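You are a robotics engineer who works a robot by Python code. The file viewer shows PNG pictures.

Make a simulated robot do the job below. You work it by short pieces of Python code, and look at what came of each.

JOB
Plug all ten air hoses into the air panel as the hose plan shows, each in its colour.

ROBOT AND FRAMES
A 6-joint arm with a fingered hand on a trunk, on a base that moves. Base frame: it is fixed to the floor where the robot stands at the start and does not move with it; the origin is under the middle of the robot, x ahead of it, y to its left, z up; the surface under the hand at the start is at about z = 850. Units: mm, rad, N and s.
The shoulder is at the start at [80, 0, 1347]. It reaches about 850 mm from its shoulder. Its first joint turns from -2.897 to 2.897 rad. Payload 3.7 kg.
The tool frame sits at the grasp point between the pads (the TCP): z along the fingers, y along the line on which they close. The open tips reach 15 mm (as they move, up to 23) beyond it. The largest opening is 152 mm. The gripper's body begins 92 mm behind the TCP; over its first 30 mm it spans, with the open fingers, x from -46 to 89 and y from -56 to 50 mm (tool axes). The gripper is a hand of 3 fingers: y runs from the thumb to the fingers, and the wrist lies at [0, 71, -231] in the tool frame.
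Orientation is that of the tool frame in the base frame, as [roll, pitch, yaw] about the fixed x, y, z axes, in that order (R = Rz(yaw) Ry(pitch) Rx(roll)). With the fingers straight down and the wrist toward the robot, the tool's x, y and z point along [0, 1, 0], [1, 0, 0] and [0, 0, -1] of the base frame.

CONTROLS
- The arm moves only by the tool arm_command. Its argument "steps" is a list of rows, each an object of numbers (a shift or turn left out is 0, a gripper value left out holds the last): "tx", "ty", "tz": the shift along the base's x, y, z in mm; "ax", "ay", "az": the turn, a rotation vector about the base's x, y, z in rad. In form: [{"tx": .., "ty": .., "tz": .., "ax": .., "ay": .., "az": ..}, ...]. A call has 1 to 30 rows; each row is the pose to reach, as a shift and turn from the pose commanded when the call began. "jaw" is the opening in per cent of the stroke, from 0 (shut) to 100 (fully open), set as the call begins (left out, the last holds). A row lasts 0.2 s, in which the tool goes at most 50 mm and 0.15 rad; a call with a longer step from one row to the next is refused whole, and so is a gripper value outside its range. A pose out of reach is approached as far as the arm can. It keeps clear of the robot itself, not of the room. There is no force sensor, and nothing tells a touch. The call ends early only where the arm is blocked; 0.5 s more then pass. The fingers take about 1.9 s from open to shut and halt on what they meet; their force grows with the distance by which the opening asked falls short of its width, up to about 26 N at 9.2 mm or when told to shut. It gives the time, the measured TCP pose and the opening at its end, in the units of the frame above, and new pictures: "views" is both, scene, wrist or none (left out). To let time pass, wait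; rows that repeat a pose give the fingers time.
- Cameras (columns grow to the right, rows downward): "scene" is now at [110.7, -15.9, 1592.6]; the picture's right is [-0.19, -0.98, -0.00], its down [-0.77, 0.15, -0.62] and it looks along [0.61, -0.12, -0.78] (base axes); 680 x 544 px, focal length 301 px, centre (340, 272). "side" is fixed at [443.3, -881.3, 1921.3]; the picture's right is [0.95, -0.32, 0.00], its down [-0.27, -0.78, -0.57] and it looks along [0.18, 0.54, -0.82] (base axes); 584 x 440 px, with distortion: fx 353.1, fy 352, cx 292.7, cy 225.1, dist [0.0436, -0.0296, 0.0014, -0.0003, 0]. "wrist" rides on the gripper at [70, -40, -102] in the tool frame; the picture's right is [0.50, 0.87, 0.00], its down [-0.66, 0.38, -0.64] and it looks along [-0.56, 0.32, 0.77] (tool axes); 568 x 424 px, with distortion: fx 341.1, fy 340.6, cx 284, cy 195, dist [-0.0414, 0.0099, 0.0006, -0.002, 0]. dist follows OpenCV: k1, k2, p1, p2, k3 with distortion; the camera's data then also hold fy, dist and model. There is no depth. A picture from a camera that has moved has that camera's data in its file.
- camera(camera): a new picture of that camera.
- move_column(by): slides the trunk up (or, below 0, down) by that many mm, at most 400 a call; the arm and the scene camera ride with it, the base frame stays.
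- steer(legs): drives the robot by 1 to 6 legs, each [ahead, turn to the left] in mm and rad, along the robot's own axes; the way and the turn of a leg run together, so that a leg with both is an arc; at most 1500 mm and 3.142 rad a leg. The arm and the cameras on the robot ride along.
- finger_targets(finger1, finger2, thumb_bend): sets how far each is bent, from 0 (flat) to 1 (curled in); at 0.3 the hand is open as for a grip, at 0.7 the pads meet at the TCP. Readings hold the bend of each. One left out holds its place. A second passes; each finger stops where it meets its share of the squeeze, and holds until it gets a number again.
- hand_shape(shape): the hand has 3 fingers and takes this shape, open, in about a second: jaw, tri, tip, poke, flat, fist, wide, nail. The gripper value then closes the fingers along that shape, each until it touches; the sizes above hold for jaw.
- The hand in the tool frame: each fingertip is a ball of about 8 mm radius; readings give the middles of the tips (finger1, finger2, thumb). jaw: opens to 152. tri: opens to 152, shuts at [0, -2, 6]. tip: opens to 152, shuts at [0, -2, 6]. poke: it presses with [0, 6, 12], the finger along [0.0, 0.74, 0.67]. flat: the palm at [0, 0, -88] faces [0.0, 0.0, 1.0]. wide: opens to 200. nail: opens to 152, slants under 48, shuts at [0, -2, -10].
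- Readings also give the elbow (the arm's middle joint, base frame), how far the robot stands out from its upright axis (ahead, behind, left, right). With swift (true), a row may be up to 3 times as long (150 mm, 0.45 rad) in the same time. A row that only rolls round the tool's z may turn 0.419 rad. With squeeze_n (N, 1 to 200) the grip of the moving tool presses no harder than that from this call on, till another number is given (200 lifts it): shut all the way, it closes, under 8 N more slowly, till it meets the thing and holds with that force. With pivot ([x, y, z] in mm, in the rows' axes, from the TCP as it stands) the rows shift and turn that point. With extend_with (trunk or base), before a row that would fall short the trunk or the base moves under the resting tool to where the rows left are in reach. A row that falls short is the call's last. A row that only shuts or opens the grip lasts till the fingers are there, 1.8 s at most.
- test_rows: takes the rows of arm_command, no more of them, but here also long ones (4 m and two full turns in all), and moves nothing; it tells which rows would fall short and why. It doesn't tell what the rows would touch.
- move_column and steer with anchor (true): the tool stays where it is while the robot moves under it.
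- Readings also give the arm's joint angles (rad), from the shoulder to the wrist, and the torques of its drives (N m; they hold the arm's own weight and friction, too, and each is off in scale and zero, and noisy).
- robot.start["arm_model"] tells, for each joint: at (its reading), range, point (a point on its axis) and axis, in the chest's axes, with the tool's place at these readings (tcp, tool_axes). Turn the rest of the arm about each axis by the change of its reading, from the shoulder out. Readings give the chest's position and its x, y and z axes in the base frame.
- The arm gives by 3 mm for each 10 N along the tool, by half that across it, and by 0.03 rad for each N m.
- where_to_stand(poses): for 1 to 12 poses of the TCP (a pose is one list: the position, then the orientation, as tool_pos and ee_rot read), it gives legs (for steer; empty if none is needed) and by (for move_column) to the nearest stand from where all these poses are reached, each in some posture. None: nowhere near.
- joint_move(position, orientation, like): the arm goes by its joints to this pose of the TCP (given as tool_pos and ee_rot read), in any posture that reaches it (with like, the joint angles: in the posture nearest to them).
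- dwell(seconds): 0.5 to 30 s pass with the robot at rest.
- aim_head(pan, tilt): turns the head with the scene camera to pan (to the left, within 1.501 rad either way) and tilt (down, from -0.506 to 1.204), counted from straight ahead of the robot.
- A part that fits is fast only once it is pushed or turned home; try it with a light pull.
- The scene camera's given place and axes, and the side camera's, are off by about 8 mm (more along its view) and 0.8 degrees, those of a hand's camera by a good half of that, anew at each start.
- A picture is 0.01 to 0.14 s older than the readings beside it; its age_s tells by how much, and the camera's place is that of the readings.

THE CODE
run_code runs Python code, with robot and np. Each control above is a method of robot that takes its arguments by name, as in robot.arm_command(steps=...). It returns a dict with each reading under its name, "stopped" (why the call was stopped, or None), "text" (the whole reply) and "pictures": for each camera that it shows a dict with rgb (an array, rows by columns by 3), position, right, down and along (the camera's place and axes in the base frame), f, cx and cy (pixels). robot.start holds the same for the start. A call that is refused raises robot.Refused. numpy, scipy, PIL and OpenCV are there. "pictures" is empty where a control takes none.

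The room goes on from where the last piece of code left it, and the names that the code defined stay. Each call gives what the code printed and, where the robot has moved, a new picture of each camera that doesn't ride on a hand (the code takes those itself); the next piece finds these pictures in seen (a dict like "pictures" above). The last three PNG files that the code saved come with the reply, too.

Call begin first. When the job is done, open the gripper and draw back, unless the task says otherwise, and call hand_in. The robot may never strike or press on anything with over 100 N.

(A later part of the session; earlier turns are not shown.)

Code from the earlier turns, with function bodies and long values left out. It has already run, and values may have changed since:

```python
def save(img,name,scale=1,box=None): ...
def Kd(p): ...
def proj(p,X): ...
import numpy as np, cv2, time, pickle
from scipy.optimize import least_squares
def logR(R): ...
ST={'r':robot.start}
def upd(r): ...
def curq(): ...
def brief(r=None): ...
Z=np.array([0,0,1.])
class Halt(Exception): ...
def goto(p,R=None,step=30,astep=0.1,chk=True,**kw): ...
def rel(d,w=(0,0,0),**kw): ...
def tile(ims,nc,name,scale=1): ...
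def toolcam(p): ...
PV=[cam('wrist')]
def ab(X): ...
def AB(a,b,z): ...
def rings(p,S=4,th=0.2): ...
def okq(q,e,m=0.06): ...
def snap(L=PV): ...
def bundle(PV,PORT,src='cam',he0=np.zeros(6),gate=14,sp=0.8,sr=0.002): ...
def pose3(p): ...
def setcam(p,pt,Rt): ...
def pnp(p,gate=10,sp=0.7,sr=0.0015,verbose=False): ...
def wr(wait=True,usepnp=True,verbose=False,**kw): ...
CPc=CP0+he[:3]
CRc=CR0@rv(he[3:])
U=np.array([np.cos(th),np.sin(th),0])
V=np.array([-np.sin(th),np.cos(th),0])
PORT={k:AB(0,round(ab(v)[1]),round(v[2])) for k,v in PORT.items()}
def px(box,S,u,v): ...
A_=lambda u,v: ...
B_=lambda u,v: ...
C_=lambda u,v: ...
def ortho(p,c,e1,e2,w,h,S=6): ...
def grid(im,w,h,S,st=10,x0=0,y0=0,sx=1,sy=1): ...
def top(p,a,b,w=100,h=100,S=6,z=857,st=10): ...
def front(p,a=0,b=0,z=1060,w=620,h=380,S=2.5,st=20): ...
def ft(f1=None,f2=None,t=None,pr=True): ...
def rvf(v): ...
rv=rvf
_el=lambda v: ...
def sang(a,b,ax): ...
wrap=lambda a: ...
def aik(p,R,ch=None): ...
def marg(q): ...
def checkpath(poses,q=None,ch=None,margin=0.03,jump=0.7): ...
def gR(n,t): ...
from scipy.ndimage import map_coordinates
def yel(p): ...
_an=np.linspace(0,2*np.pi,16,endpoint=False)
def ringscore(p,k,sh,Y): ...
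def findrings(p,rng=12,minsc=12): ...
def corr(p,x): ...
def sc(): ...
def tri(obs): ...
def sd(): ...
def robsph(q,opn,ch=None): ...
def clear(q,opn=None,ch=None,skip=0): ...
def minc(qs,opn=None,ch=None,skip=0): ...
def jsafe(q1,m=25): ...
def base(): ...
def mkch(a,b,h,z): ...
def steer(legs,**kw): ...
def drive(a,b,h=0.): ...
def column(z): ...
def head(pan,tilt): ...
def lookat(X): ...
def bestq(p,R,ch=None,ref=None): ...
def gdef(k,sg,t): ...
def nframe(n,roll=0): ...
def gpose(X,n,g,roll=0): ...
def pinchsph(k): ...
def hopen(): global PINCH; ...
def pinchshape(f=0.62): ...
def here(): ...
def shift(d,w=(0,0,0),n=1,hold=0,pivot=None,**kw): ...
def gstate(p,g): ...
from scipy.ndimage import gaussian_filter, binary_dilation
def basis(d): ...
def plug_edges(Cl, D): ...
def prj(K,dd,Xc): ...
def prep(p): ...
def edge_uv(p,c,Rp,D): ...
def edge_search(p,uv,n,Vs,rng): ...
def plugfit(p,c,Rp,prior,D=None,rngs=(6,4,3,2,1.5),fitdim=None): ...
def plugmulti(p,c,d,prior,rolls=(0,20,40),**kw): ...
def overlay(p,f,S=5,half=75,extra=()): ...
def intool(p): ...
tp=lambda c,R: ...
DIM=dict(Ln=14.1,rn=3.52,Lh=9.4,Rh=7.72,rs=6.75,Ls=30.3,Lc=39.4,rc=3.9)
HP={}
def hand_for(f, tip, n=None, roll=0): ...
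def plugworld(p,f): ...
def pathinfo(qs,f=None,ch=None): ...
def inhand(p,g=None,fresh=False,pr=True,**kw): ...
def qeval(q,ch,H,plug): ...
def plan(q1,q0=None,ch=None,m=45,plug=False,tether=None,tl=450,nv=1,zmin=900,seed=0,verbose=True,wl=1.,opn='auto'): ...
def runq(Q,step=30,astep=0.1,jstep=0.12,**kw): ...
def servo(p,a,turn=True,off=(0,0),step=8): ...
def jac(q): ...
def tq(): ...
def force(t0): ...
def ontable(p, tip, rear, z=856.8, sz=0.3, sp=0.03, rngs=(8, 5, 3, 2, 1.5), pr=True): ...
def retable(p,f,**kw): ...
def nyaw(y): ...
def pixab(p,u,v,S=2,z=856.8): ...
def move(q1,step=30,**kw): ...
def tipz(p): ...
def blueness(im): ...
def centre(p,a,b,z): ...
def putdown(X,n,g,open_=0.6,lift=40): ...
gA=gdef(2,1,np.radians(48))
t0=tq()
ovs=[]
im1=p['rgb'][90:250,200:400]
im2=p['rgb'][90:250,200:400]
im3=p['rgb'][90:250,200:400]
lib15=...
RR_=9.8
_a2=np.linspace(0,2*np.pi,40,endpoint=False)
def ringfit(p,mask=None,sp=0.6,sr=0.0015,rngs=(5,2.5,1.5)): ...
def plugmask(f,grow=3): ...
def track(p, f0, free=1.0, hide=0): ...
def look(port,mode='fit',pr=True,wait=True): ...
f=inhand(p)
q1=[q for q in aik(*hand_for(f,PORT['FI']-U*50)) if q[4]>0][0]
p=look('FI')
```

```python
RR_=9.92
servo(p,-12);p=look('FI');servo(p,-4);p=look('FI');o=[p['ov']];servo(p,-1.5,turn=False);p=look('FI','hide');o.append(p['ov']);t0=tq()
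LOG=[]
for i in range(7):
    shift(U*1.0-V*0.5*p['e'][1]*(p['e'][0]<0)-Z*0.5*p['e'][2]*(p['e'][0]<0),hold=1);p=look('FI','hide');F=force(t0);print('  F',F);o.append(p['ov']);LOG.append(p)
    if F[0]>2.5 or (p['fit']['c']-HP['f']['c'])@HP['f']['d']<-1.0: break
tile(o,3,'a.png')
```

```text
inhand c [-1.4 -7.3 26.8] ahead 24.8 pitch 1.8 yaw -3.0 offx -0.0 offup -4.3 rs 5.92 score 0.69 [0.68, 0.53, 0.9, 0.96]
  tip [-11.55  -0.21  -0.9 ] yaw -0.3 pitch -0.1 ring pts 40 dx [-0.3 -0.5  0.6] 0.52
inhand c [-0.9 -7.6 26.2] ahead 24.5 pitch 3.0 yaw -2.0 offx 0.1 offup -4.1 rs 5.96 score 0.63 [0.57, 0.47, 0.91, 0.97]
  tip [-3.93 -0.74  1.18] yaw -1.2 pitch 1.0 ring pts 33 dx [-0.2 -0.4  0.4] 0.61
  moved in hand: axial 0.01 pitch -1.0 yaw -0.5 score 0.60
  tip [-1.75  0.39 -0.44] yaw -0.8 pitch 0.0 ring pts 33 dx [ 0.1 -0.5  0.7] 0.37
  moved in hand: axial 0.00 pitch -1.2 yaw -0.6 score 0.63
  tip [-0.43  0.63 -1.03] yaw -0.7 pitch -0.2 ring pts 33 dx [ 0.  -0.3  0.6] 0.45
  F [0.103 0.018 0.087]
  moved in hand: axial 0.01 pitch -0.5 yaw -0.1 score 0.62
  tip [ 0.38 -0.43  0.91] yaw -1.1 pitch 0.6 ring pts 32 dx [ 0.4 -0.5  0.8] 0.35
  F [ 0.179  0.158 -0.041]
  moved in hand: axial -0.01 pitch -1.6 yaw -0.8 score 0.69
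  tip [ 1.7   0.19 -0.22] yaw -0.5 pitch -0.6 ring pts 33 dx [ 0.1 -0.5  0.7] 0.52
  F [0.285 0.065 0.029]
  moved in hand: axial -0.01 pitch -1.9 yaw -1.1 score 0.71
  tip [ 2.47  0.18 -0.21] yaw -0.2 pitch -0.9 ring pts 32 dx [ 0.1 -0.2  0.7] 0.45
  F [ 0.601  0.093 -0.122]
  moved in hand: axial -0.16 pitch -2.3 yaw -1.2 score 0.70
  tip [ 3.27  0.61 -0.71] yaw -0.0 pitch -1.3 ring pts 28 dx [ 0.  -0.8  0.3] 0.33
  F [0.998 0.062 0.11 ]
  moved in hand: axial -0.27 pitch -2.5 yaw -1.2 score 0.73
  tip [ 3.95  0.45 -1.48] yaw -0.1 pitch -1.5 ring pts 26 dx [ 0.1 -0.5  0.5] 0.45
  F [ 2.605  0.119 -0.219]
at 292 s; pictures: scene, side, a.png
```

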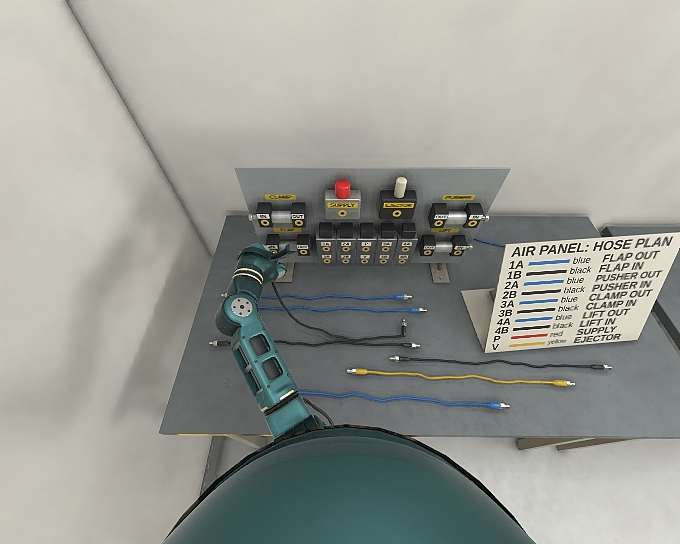

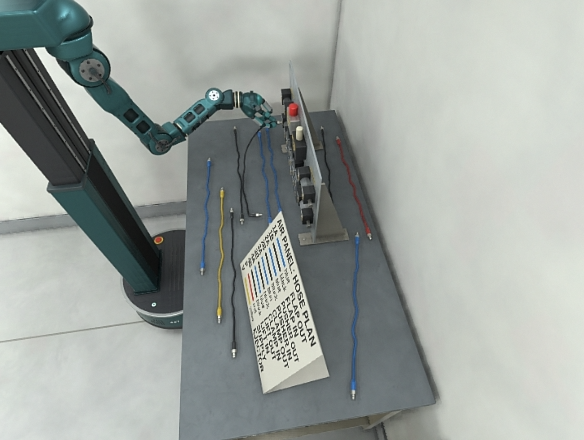

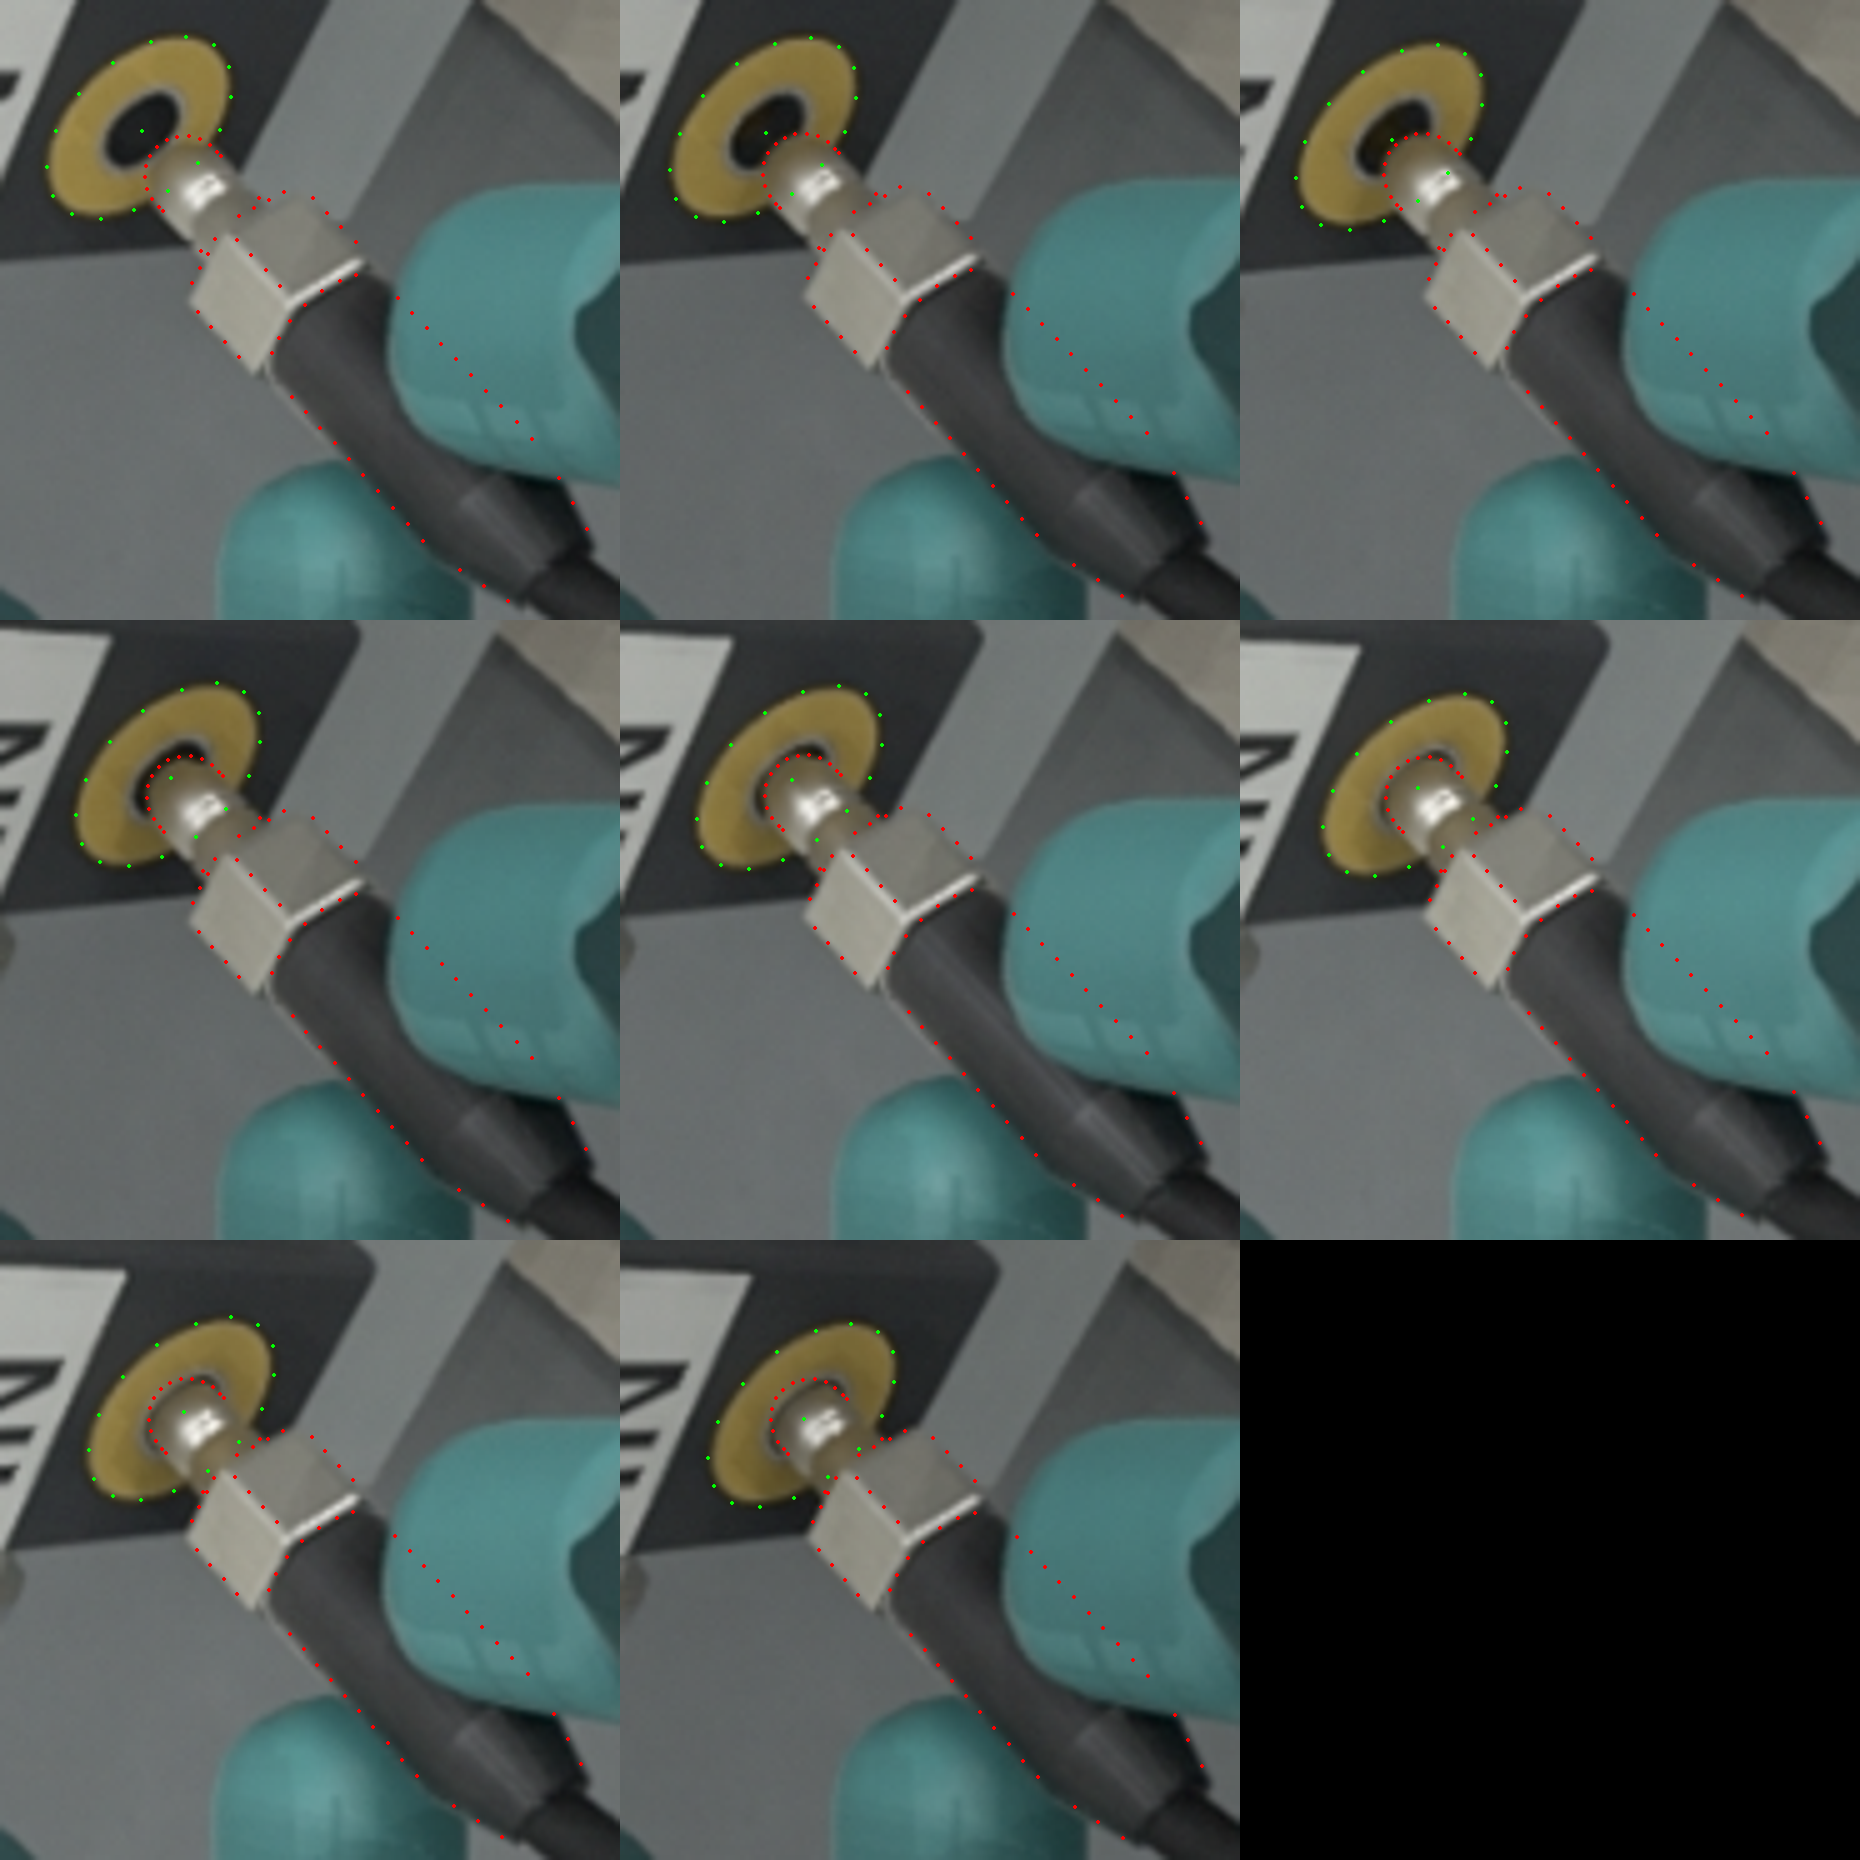

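```python
RR_=9.7;o=[]
for i in range(6):
    shift(U*1.0,hold=1);p=look('FI','hide');F=force(t0);print('  F',F,ST['r']['fingertips'][:2]);o.append(p['ov']);LOG.append(p)
    if F[0]>7 or (p['fit']['c']-HP['f']['c'])@HP['f']['d']<-1.2: break
tile(o,3,'a.png')
```

```text
moved in hand: axial -0.36 pitch -2.9 yaw -1.2 score 0.74
  tip [ 4.27  0.93 -1.61] yaw -0.1 pitch -1.9 ring pts 26 dx [ 0.2 -0.4  0.6] 0.27
  F [ 3.193  0.16  -0.233] [[11.9, 6.8, 6.2], [-12.1, 6.7, 5.7]]
  moved in hand: axial -0.55 pitch -3.2 yaw -1.1 score 0.73
  tip [ 4.52  0.66 -1.19] yaw -0.2 pitch -2.2 ring pts 25 dx [-0.2 -0.2  0.3] 0.18
  F [ 4.302  0.291 -0.337] [[11.9, 6.8, 6.2], [-12.1, 6.7, 5.7]]
  moved in hand: axial -0.69 pitch -3.5 yaw -0.9 score 0.73
  tip [ 4.87  0.65 -1.31] yaw -0.3 pitch -2.6 ring pts 24 dx [ 0.  -0.3  0.4] 0.22
  F [ 5.823  0.278 -0.728] [[11.9, 6.8, 6.2], [-12.1, 6.7, 5.7]]
  moved in hand: axial -1.11 pitch -2.7 yaw -1.5 score 0.70
  tip [ 5.02  0.44 -0.96] yaw 0.1 pitch -1.8 ring pts 24 dx [-0.3  0.1  0.2] 0.08
  F [ 6.339  0.165 -0.594] [[11.9, 6.8, 6.2], [-12.1, 6.7, 5.7]]
  moved in hand: axial -1.94 pitch -0.8 yaw 0.1 score 0.24
  tip [ 7.07 -0.33 -0.15] yaw -1.4 pitch 0.1 ring pts 21 dx [ 0.1 -0.1  0.6] 0.29
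  F [ 2.967  0.216 -0.746] [[10.9, 6.4, 6.2], [-10.0, 5.7, 6.1]]
at 298 s; pictures: scene, side, a.png
```

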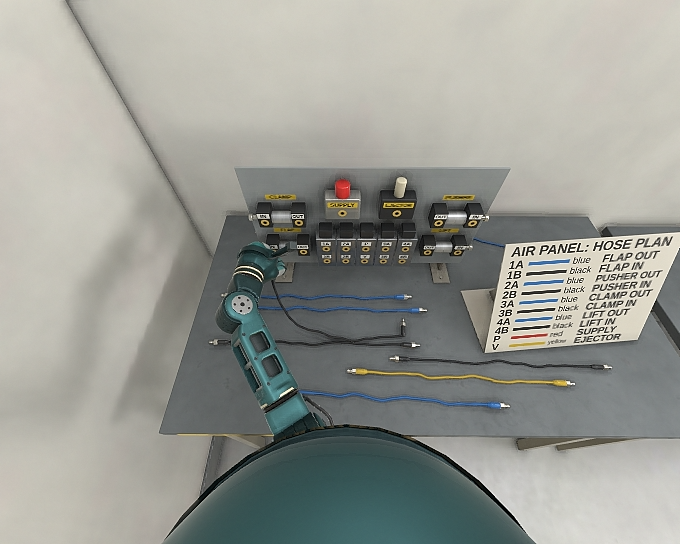

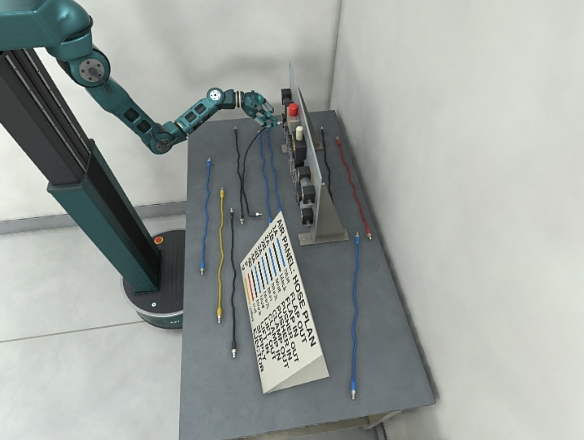

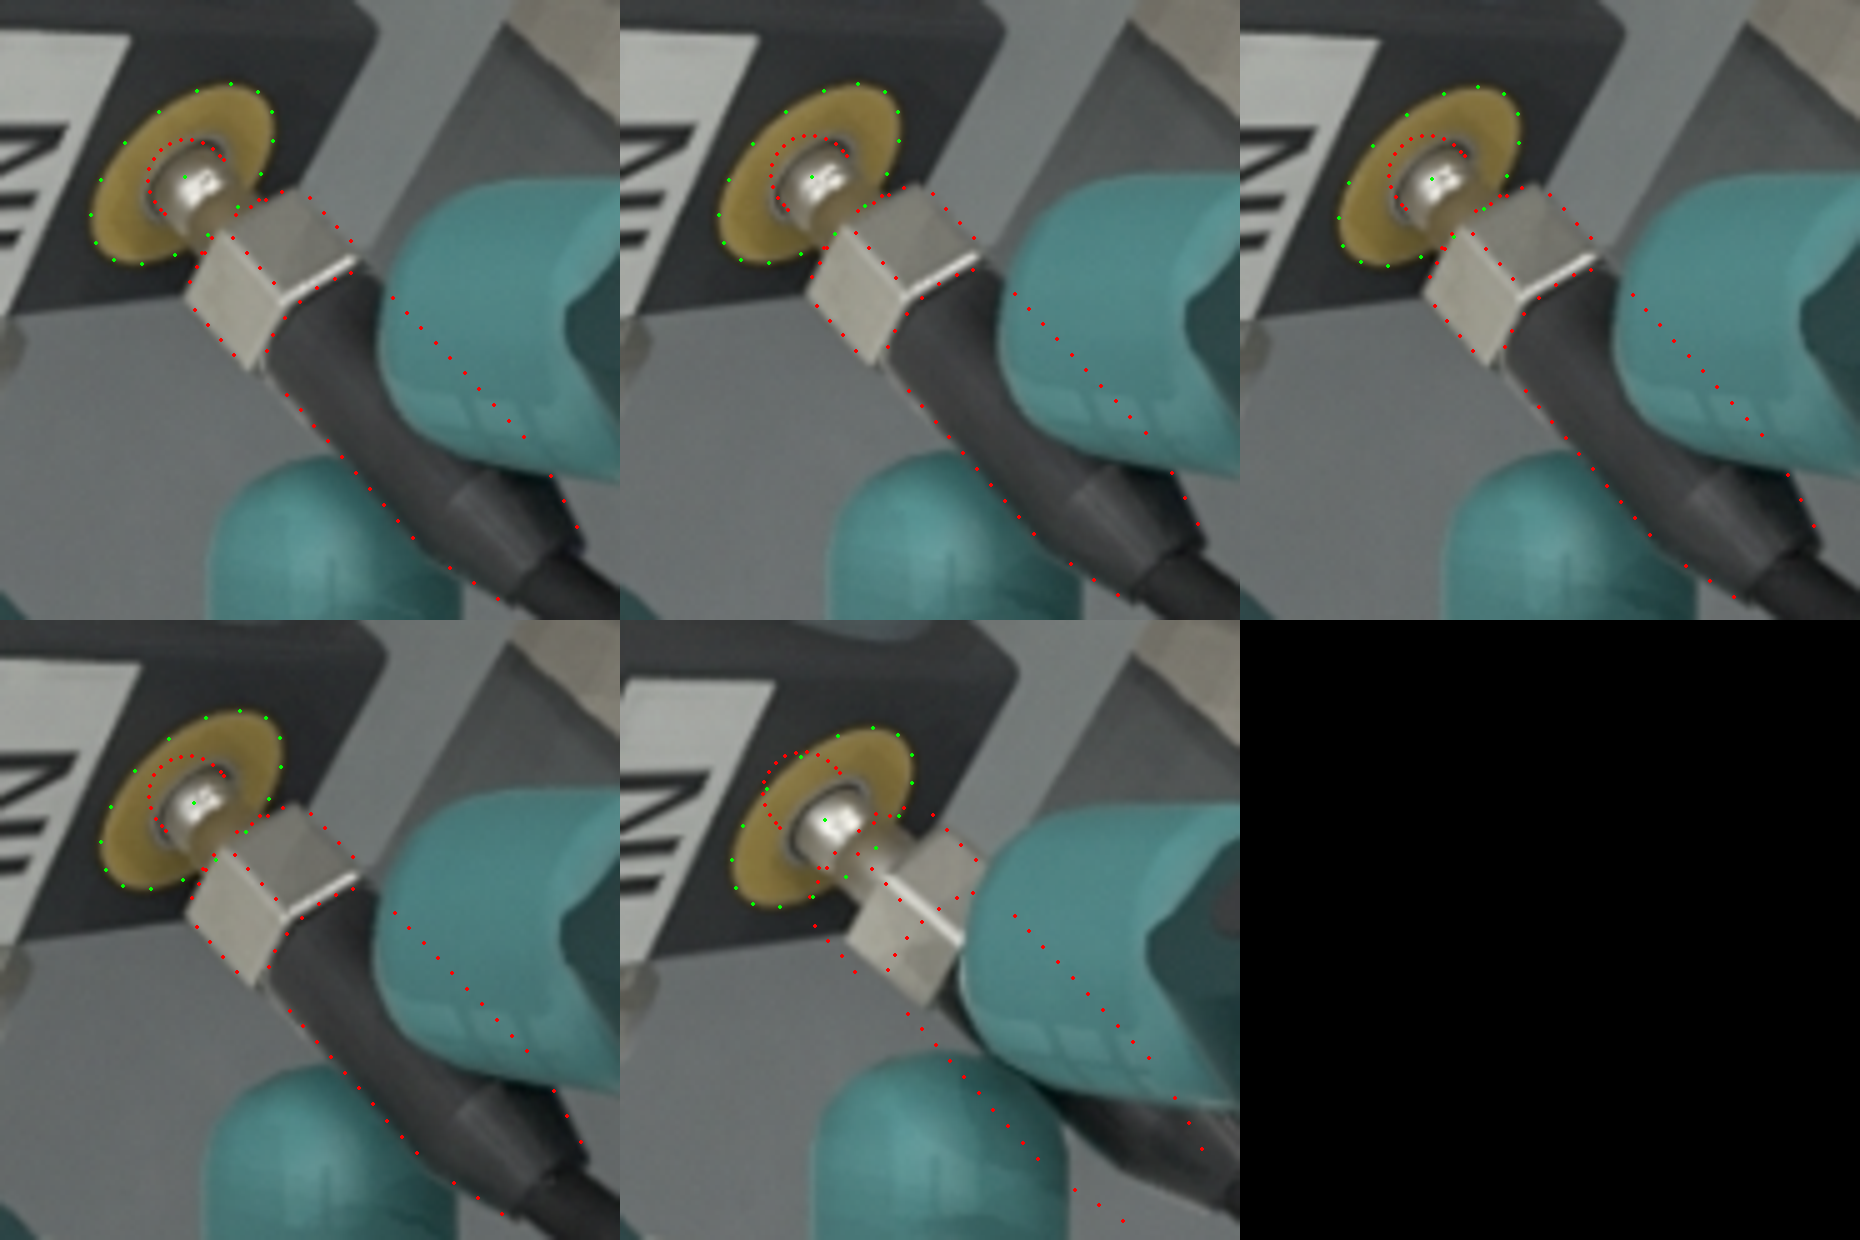

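```python
shift(-U*12,n=6);p=wr();print(ST['r']['fingertips']);im1=p['rgb'][70:290,170:420]
shift(-U*50,n=6);p=wr();print(ST['r']['fingertips']);brief()
tile([im1,p['rgb'][70:290,170:420]],2,'w.png',3)
```

```text
[[6.9, 4.2, 3.9], [-6.8, 4.0, 3.8], [-0.1, 28.5, -39.5]]
[[6.9, 4.2, 3.9], [-6.8, 4.0, 3.8], [-0.1, 29.6, -39.6]]
t 303.2 pos [703.2, 247.3, 1007.6] rot [-2.339, -0.003, -1.815] open 36.7 q [-0.667  0.065  1.845  2.011  0.827  1.025] chestz 1402.2 stop None
at 303 s; pictures: scene, side, w.png
```

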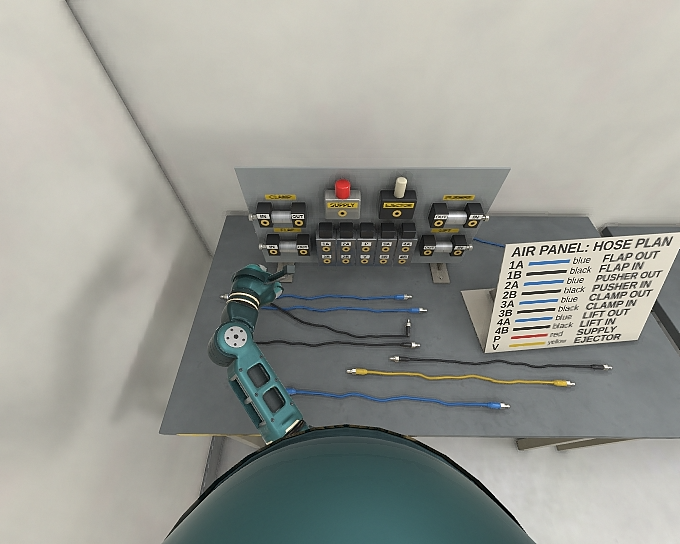

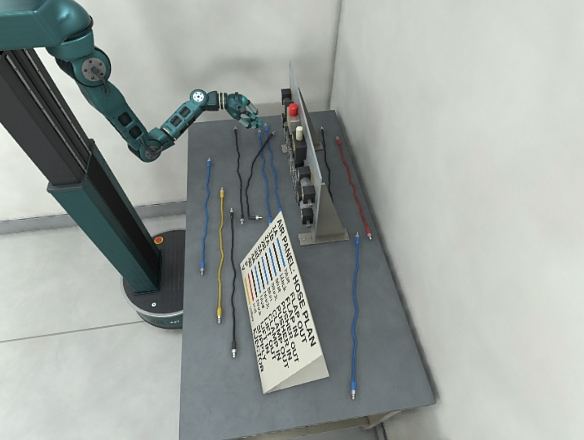

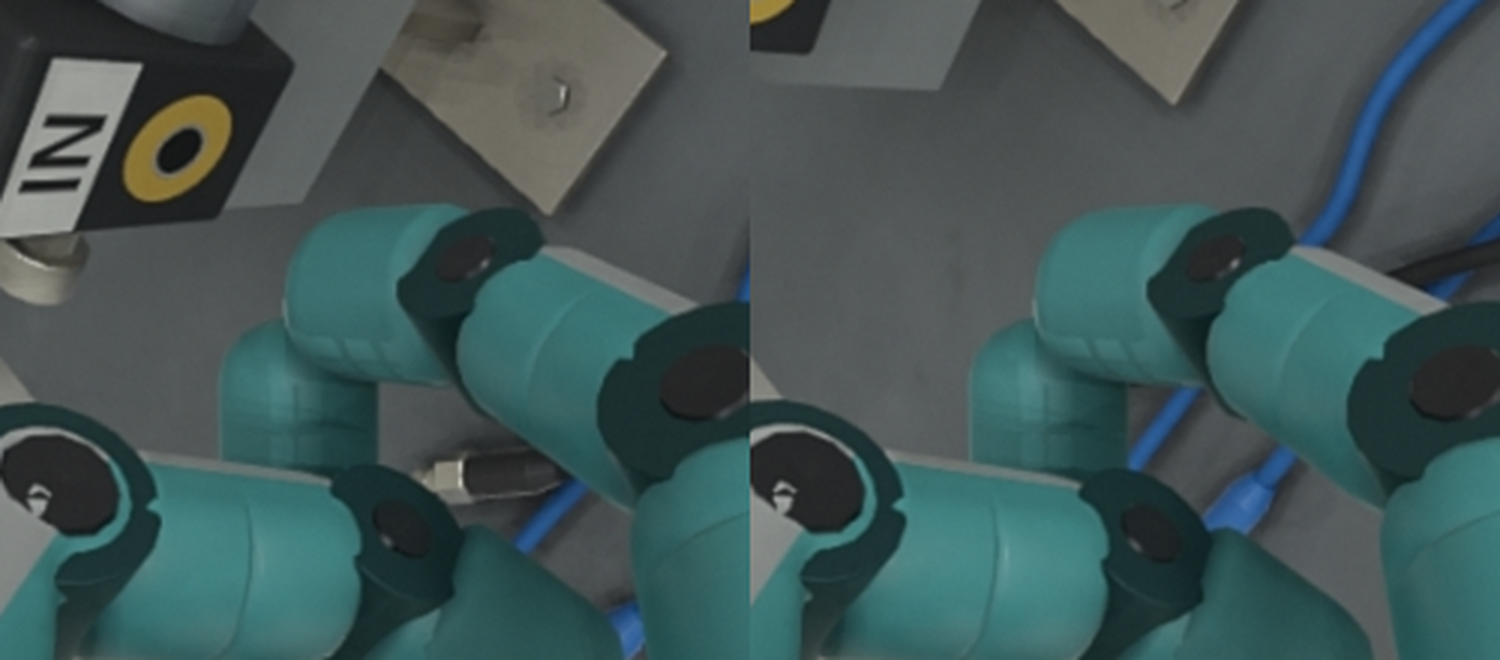

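```python
def tips(n=1):
    T=np.array(ST['r']['fingertips']);return T
for tg in(0.8,0.8,0.9,1.0,1.0):
    ft(tg,tg);r=upd(robot.dwell(seconds=1));print('   ',r['fingertips'][:2],r['bend'])
ft(0.62,0.62);ft(0.62,0.62)
for tg in(0.7,0.72,0.75,0.8,1.0):
    ft(tg,tg);r=upd(robot.dwell(seconds=1));print('   ',r['fingertips'][:2],r['bend'])
ft(0.62,0.62);ft(0.62,0.62)
p=wr();save(p,'w.png',2)
```

```text
{'finger1': 0.8, 'finger2': 0.8} bend [0.72, 0.72, 1.0] tips [[5.6, 3.6, 1.5], [-5.7, 3.8, 2.2], [-0.1, 29.3, -41.7]] open 36.2
    [[6.3, 3.9, 1.3], [-5.3, 3.3, 1.3]] [0.72, 0.72, 1.0]
{'finger1': 0.8, 'finger2': 0.8} bend [0.72, 0.72, 1.0] tips [[6.3, 3.9, 1.3], [-5.3, 3.3, 1.3], [-0.1, 29.3, -41.7]] open 34.9
    [[6.3, 3.9, 1.3], [-5.3, 3.3, 1.3]] [0.72, 0.72, 1.0]
{'finger1': 0.9, 'finger2': 0.9} bend [0.72, 0.72, 1.0] tips [[6.3, 3.9, 1.3], [-5.1, 3.2, -0.3], [-0.1, 29.3, -41.7]] open 34.9
    [[6.3, 3.9, 1.3], [-5.1, 3.2, -0.3]] [0.72, 0.72, 1.0]
{'finger1': 1.0, 'finger2': 1.0} bend [0.72, 0.72, 1.0] tips [[6.3, 3.9, 1.3], [-5.1, 3.2, -0.3], [-0.1, 29.3, -41.7]] open 35.3
    [[6.3, 3.9, 1.3], [-5.1, 3.2, -0.3]] [0.72, 0.72, 1.0]
{'finger1': 1.0, 'finger2': 1.0} bend [0.72, 0.72, 1.0] tips [[6.3, 3.9, 1.3], [-5.1, 3.2, -0.3], [-0.1, 29.3, -41.7]] open 35.3
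    [[6.3, 3.9, 1.3], [-5.1, 3.2, -0.3]] [0.72, 0.72, 1.0]
{'finger1': 0.62, 'finger2': 0.62} bend [0.62, 0.62, 1.0] tips [[19.6, 12.2, 6.4], [-19.6, 12.2, 6.5], [-0.1, 29.3, -41.7]] open 40.3
{'finger1': 0.62, 'finger2': 0.62} bend [0.62, 0.62, 1.0] tips [[19.6, 12.2, 6.4], [-19.6, 12.2, 6.5], [0.0, 30.4, -40.2]] open 38.4
{'finger1': 0.7, 'finger2': 0.7} bend [0.7, 0.7, 1.0] tips [[7.7, 3.9, 6.0], [-8.8, 5.1, 5.4], [-0.7, 29.3, -41.4]] open 39.0
    [[7.7, 3.9, 6.0], [-8.8, 5.1, 5.4]] [0.7, 0.7, 1.0]
{'finger1': 0.72, 'finger2': 0.72} bend [0.71, 0.71, 1.0] tips [[7.2, 4.2, 4.9], [-6.4, 4.7, 4.4], [-0.1, 28.2, -40.7]] open 38.4
    [[7.2, 4.2, 4.9], [-6.4, 4.7, 4.4]] [0.71, 0.71, 1.0]
{'finger1': 0.75, 'finger2': 0.75} bend [0.71, 0.71, 1.0] tips [[5.4, 2.7, 3.5], [-5.3, 3.9, 3.2], [-0.6, 28.5, -39.5]] open 35.7
    [[5.4, 2.7, 3.5], [-5.3, 3.9, 3.2]] [0.71, 0.71, 1.0]
{'finger1': 0.8, 'finger2': 0.8} bend [0.72, 0.72, 1.0] tips [[4.7, 3.6, 1.0], [-6.1, 3.8, 1.2], [0.0, 28.6, -43.1]] open 36.6
    [[4.7, 3.6, 1.0], [-6.1, 3.8, 1.2]] [0.72, 0.72, 1.0]
{'finger1': 1.0, 'finger2': 1.0} bend [0.72, 0.72, 1.0] tips [[4.7, 3.6, 1.0], [-6.1, 3.8, 1.2], [0.0, 28.6, -43.1]] open 35.7
    [[4.7, 3.6, 1.0], [-6.1, 3.8, 1.2]] [0.72, 0.72, 1.0]
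{'finger1': 0.62, 'finger2': 0.62} bend [0.62, 0.62, 1.0] tips [[20.5, 11.3, 6.1], [-20.2, 12.8, 6.1], [-0.1, 29.6, -41.7]] open 40.3
{'finger1': 0.62, 'finger2': 0.62} bend [0.62, 0.62, 0.99] tips [[20.5, 11.3, 6.1], [-20.2, 12.8, 6.1], [0.1, 28.6, -40.2]] open 38.3
at 329 s; pictures: scene, side, w.png
```

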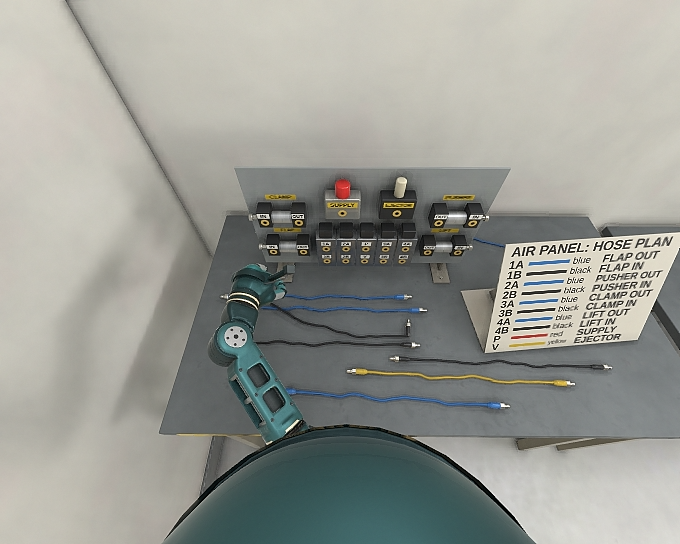

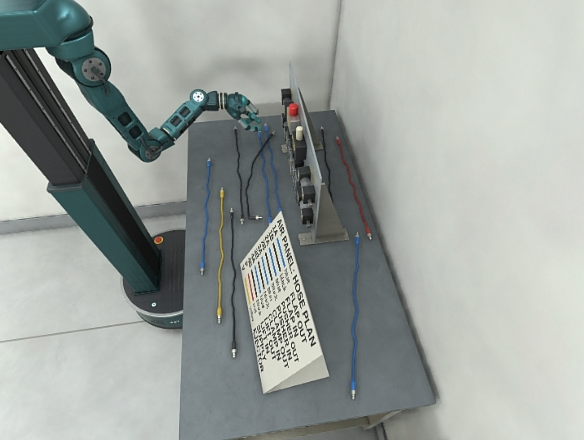

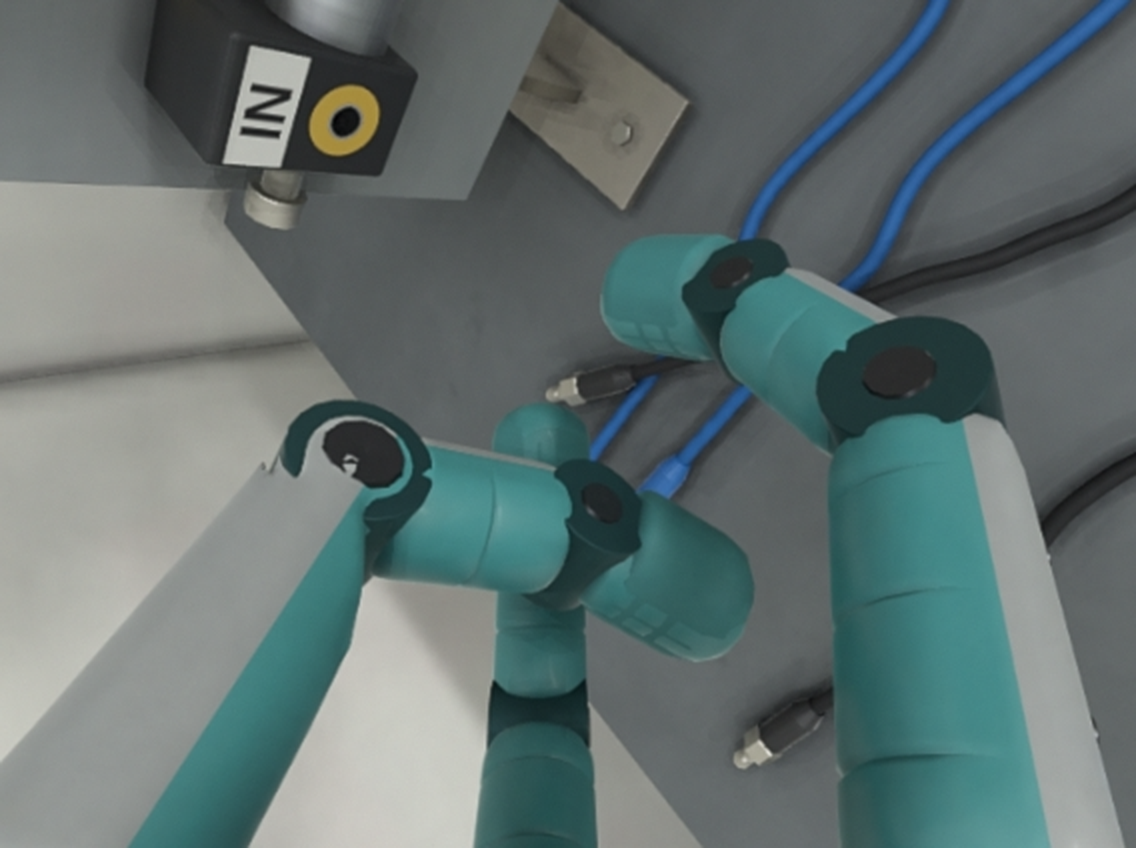

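```python
pF=wr();ringfit(pF)
ims=[]
for z in(854,856):
    ims+=[top(pp,10,240,90,70,6,z) for pp in(pF,PV[0],PV[9])]
tile(ims,3,'a.png')
ft_=ontable(pF,pixab(pF,546,396),pixab(pF,632,376),sz=2,sp=0.1,rngs=(3,2,1.5));save(ft_['ov'],'b.png')
```

```text
table plug c [-29.6 347.6 855.3] yaw 55.1 pitch 2.9 score 0.68 n 65
at 329 s; pictures: scene, side, a.png, b.png
```

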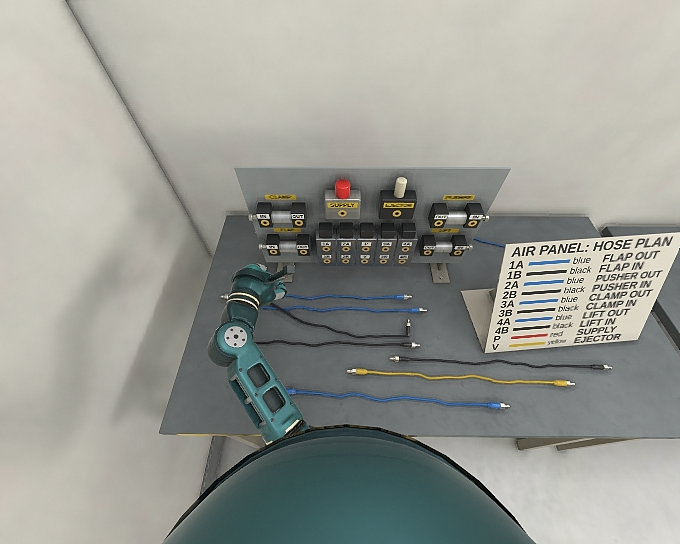

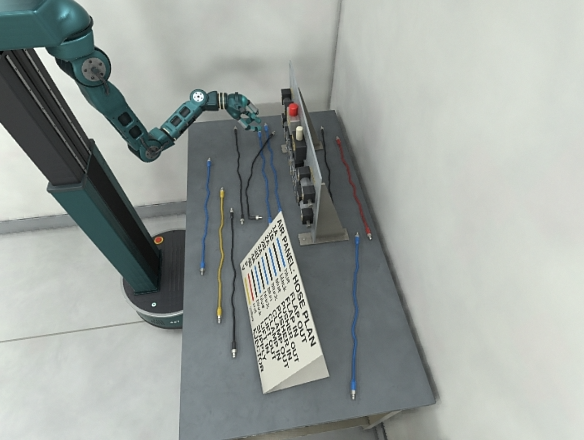

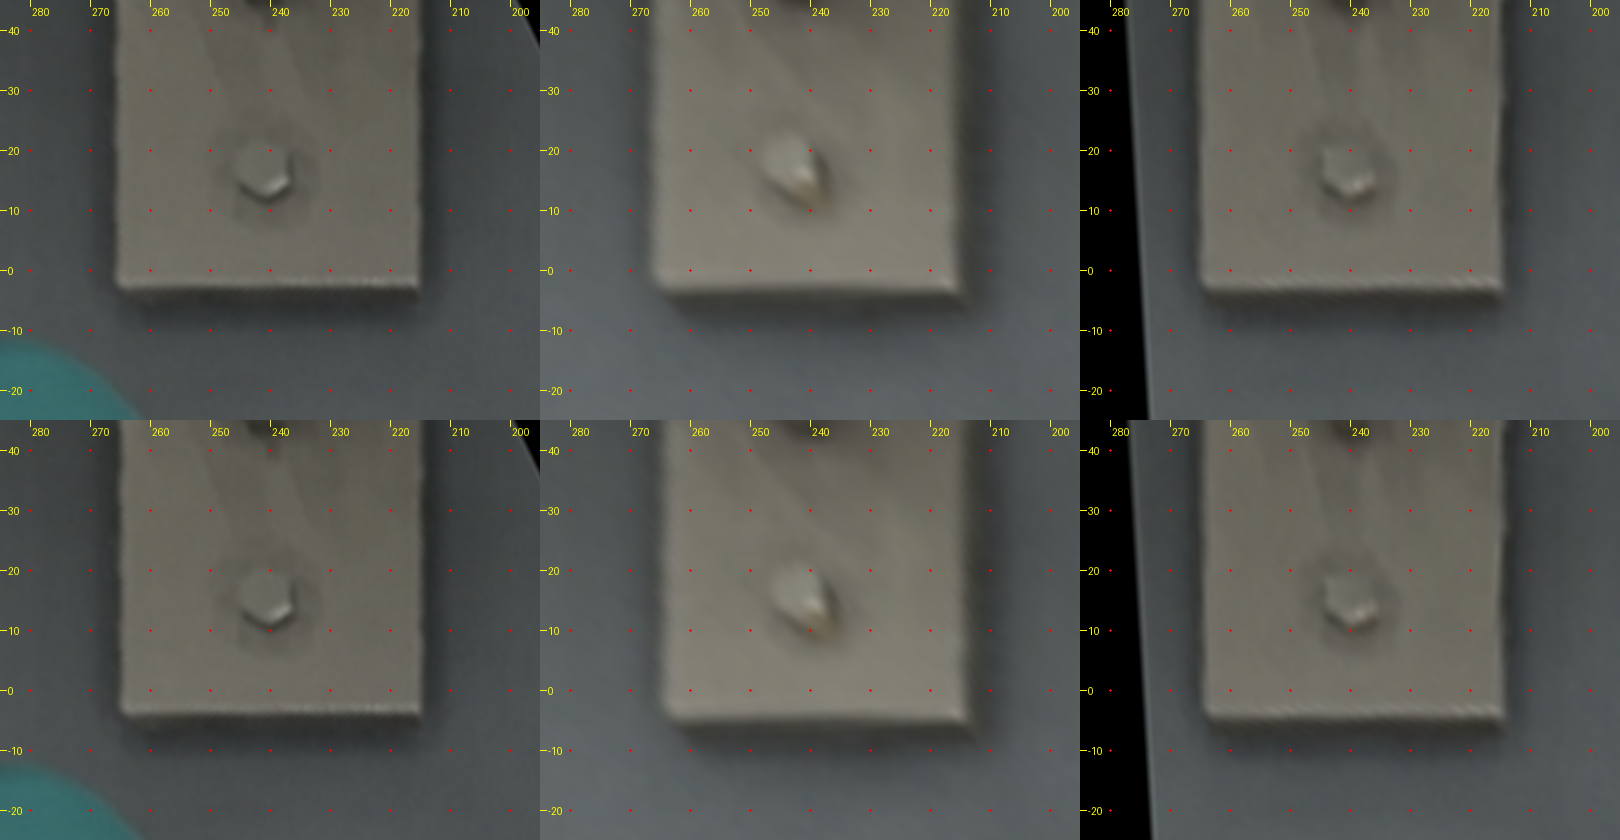

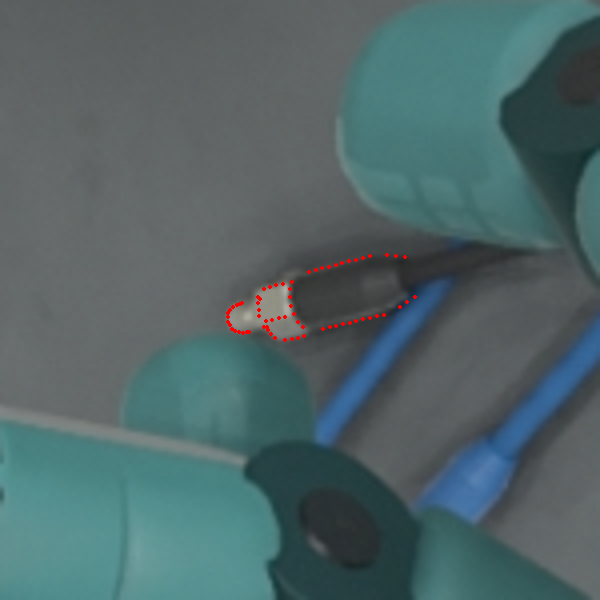

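```python
S_=sc();save(top(S_,-150,-100,300,200,5,857,20),'b.png')
```

```text
at 329 s; pictures: b.png
```

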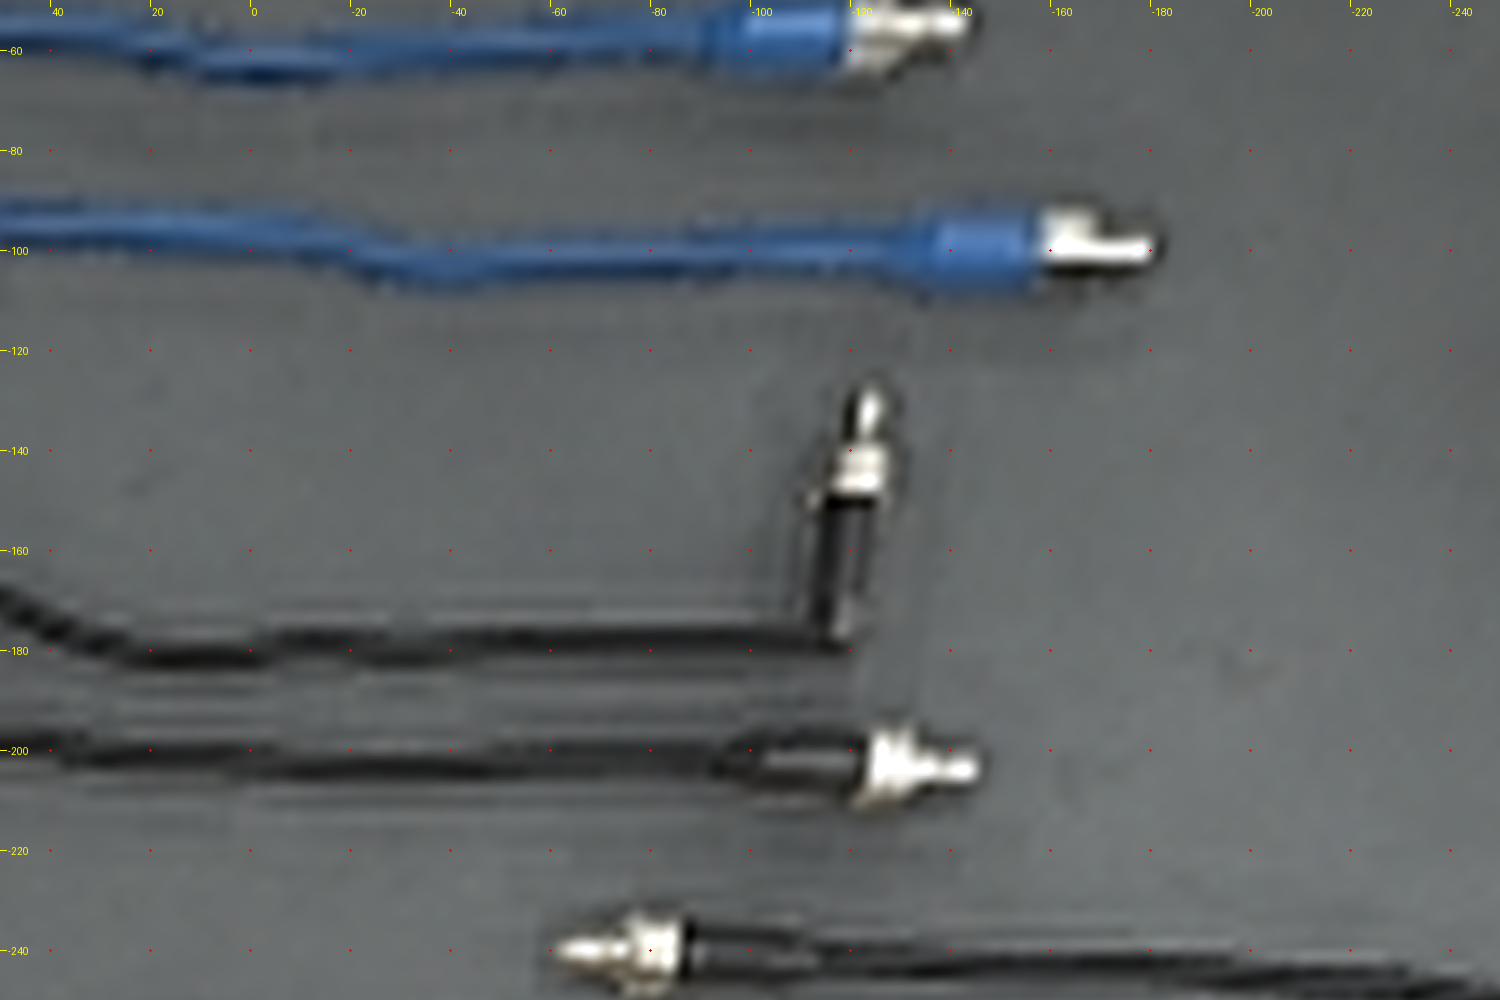

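```python
lib16=r'''
def tipz(p): return (p['tp']+np.array(p['st']['fingertips'])[:2]@p['tR'].T)[:,2]
def allq(p,R,ch=None,m=0.05): return [q for q in aik(p,R,ch) if marg(q)>m]
def nearq(p,R,ch=None,ref=None):
    s=allq(p,R,ch,0.03);ref=curq() if ref is None else ref
    if not s: print('no IK',aik(p,R,ch));raise Halt()
    return min(s,key=lambda q:np.abs(q-ref).sum())
def touchdown(Fz=3.,n=10,st=1.5,t0=None):
    t0=tq() if t0 is None else t0
    for i in range(n):
        shift([0,0,-st],hold=1);F=force(t0)
        if F[2]<-Fz: break
    return F
def grab(f,g,back=24,Fz=4.5,refit=True,ims=None,narrow=0.635,zc=856.8):
    # from a hover 16 mm over the plug: refit, go down, close
    n=nyaw(f['yaw']);X=f['c']-n*back;X[2]=zc;goto(*gpose(X+Z*17,n,g),step=20,astep=0.08);p=wr()
    if refit:
        f2=retable(p,f,z=zc);ims is not None and ims.append(f2['ov'])
        if f2['score']<0.5 or np.linalg.norm(f2['c']-f['c'])>12: print('bad refit');tile([f2['ov']],1,'a.png');raise Halt()
        f=f2
    n=nyaw(f['yaw']);X=f['c']-n*back;X[2]=zc;p1,R1=gpose(X+Z*(7.5 if g['sg']>0 else 6.5),n,g)
    shift(p1-p['tp'],logR(R1@p['tR'].T),n=3);ft(narrow,narrow,pr=False);upd(robot.dwell(seconds=0.5));t0=tq()
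    F=touchdown(Fz,t0=t0);p=wr(False);z0=tipz(p)
    ft(0.8,0.8,pr=False);p=wr();T=np.array(ST['r']['fingertips'])
    print('tips z at touch',z0.round(1),'F',F.round(1),'closed',tipz(p).round(1),T[:2].round(1).tolist())
    if T[0,0]-T[1,0]<19: print('nothing held');raise Halt()
    return p
'''
open('lib16.py','w').write(lib16); exec(lib16)
gA=gdef(2,1,np.radians(35))
f0=dict(c=AB(-140,-122,856.8),yaw=np.radians(-9));f0['d']=nyaw(f0['yaw'])
n=f0['d'];X=f0['c']-n*24
for z in(1350,1400,1470):
    ch=mkch(*base()[:3],z);print(z,allq(*gpose(X,n,gA),ch),allq(*gpose(X+Z*80,n,gA),ch),allq(*gpose(AB(-14,224,863),U,gA),ch),allq(*gpose(PORT['1B']-U*24,U,gA),ch))
```

```text
1350 [array([ 0.642, -0.139,  1.871,  0.846, -0.634,  2.271]), array([ 0.642, -0.139,  1.871, -2.296,  0.634, -0.871])] [array([ 0.642, -0.096,  2.137,  0.621, -0.867,  2.575]), array([ 0.642, -0.096,  2.137, -2.521,  0.867, -0.566])] [array([-0.43 ,  0.263,  1.407, -0.872, -0.565, -2.233]), array([-0.43 ,  0.263,  1.407,  2.27 ,  0.565,  0.909])] []
1400 [array([ 0.642, -0.129,  1.671,  1.085, -0.525,  1.986]), array([ 0.642, -0.129,  1.671, -2.057,  0.525, -1.156])] [array([ 0.642, -0.131,  1.977,  0.744, -0.715,  2.402]), array([ 0.642, -0.131,  1.977, -2.398,  0.714, -0.74 ])] [array([-0.43 ,  0.286,  1.183, -1.182, -0.459, -1.878]), array([-0.43 ,  0.286,  1.183,  1.959,  0.459,  1.263])] [array([-0.121,  0.141,  1.736, -0.227, -0.583, -2.917])]
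1470 [array([ 0.642, -0.066,  1.329,  1.6  , -0.46 ,  1.405]), array([ 0.642, -0.066,  1.329, -1.541,  0.46 , -1.736])] [array([ 0.642, -0.133,  1.713,  1.029, -0.544,  2.051]), array([ 0.642, -0.133,  1.713, -2.113,  0.544, -1.091])] [array([-0.43 ,  0.416,  0.677, -1.968, -0.461, -1.012]), array([-0.43 ,  0.416,  0.677,  1.174,  0.46 ,  2.129])] [array([-0.121,  0.132,  1.482, -0.392, -0.331, -2.736]), array([-0.121,  0.132,  1.482,  2.75 ,  0.331,  0.406])]
at 329 s; pictures: none, as the robot has not moved
```

```python
q=[q for q in allq(*gpose(X+Z*70,n,gA)) if q[3]>0][0]
move(q,m=45,zmin=930);pinchshape(0.61);ims=[]
p=grab(f0,gA,ims=ims);f=inhand(p,fresh=True);ims.append(f['ov'])
shift([0,0,22],n=5);p=wr();f=inhand(p);ims.append(f['ov']);tile(ims,3,'a.png');save(p,'w.png',2);brief()
```

```text
plan ok True min clr 68 len 381 zmax 999 
[[22.7, 12.1, 6.1], [-21.3, 12.8, 6.3], [-1.2, 30.4, -39.9]]
table plug c [-141.6 -120.2  856.6] yaw -5.7 pitch -0.7 score 0.68 n 63
tips z at touch [859.4 861.3] F [ 2.  -0.7 -4.7] closed [860.7 860.5] [[12.3, 6.6, 4.8], [-13.2, 6.9, 4.8]]
inhand c [-2.8 -9.  20.4] ahead 22.2 pitch -3.6 yaw -5.5 offx -0.2 offup -2.3 rs 7.18 score 0.34 [0.14, 0.36, 0.69, 0.25]
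inhand c [-3.2 -8.5 22.7] ahead 22.9 pitch 3.2 yaw -7.0 offx -0.1 offup -8.1 rs 7.07 score 0.60 [0.52, 0.6, 0.67, 0.97]
t 351.5 pos [565.2, -97.2, 890.1] rot [-2.532, -0.001, -1.853] open 36.1 q [ 0.681 -0.12   1.747  1.044 -0.651  2.033] chestz 1402.2 stop None
at 352 s; pictures: scene, side, a.png, w.png
```

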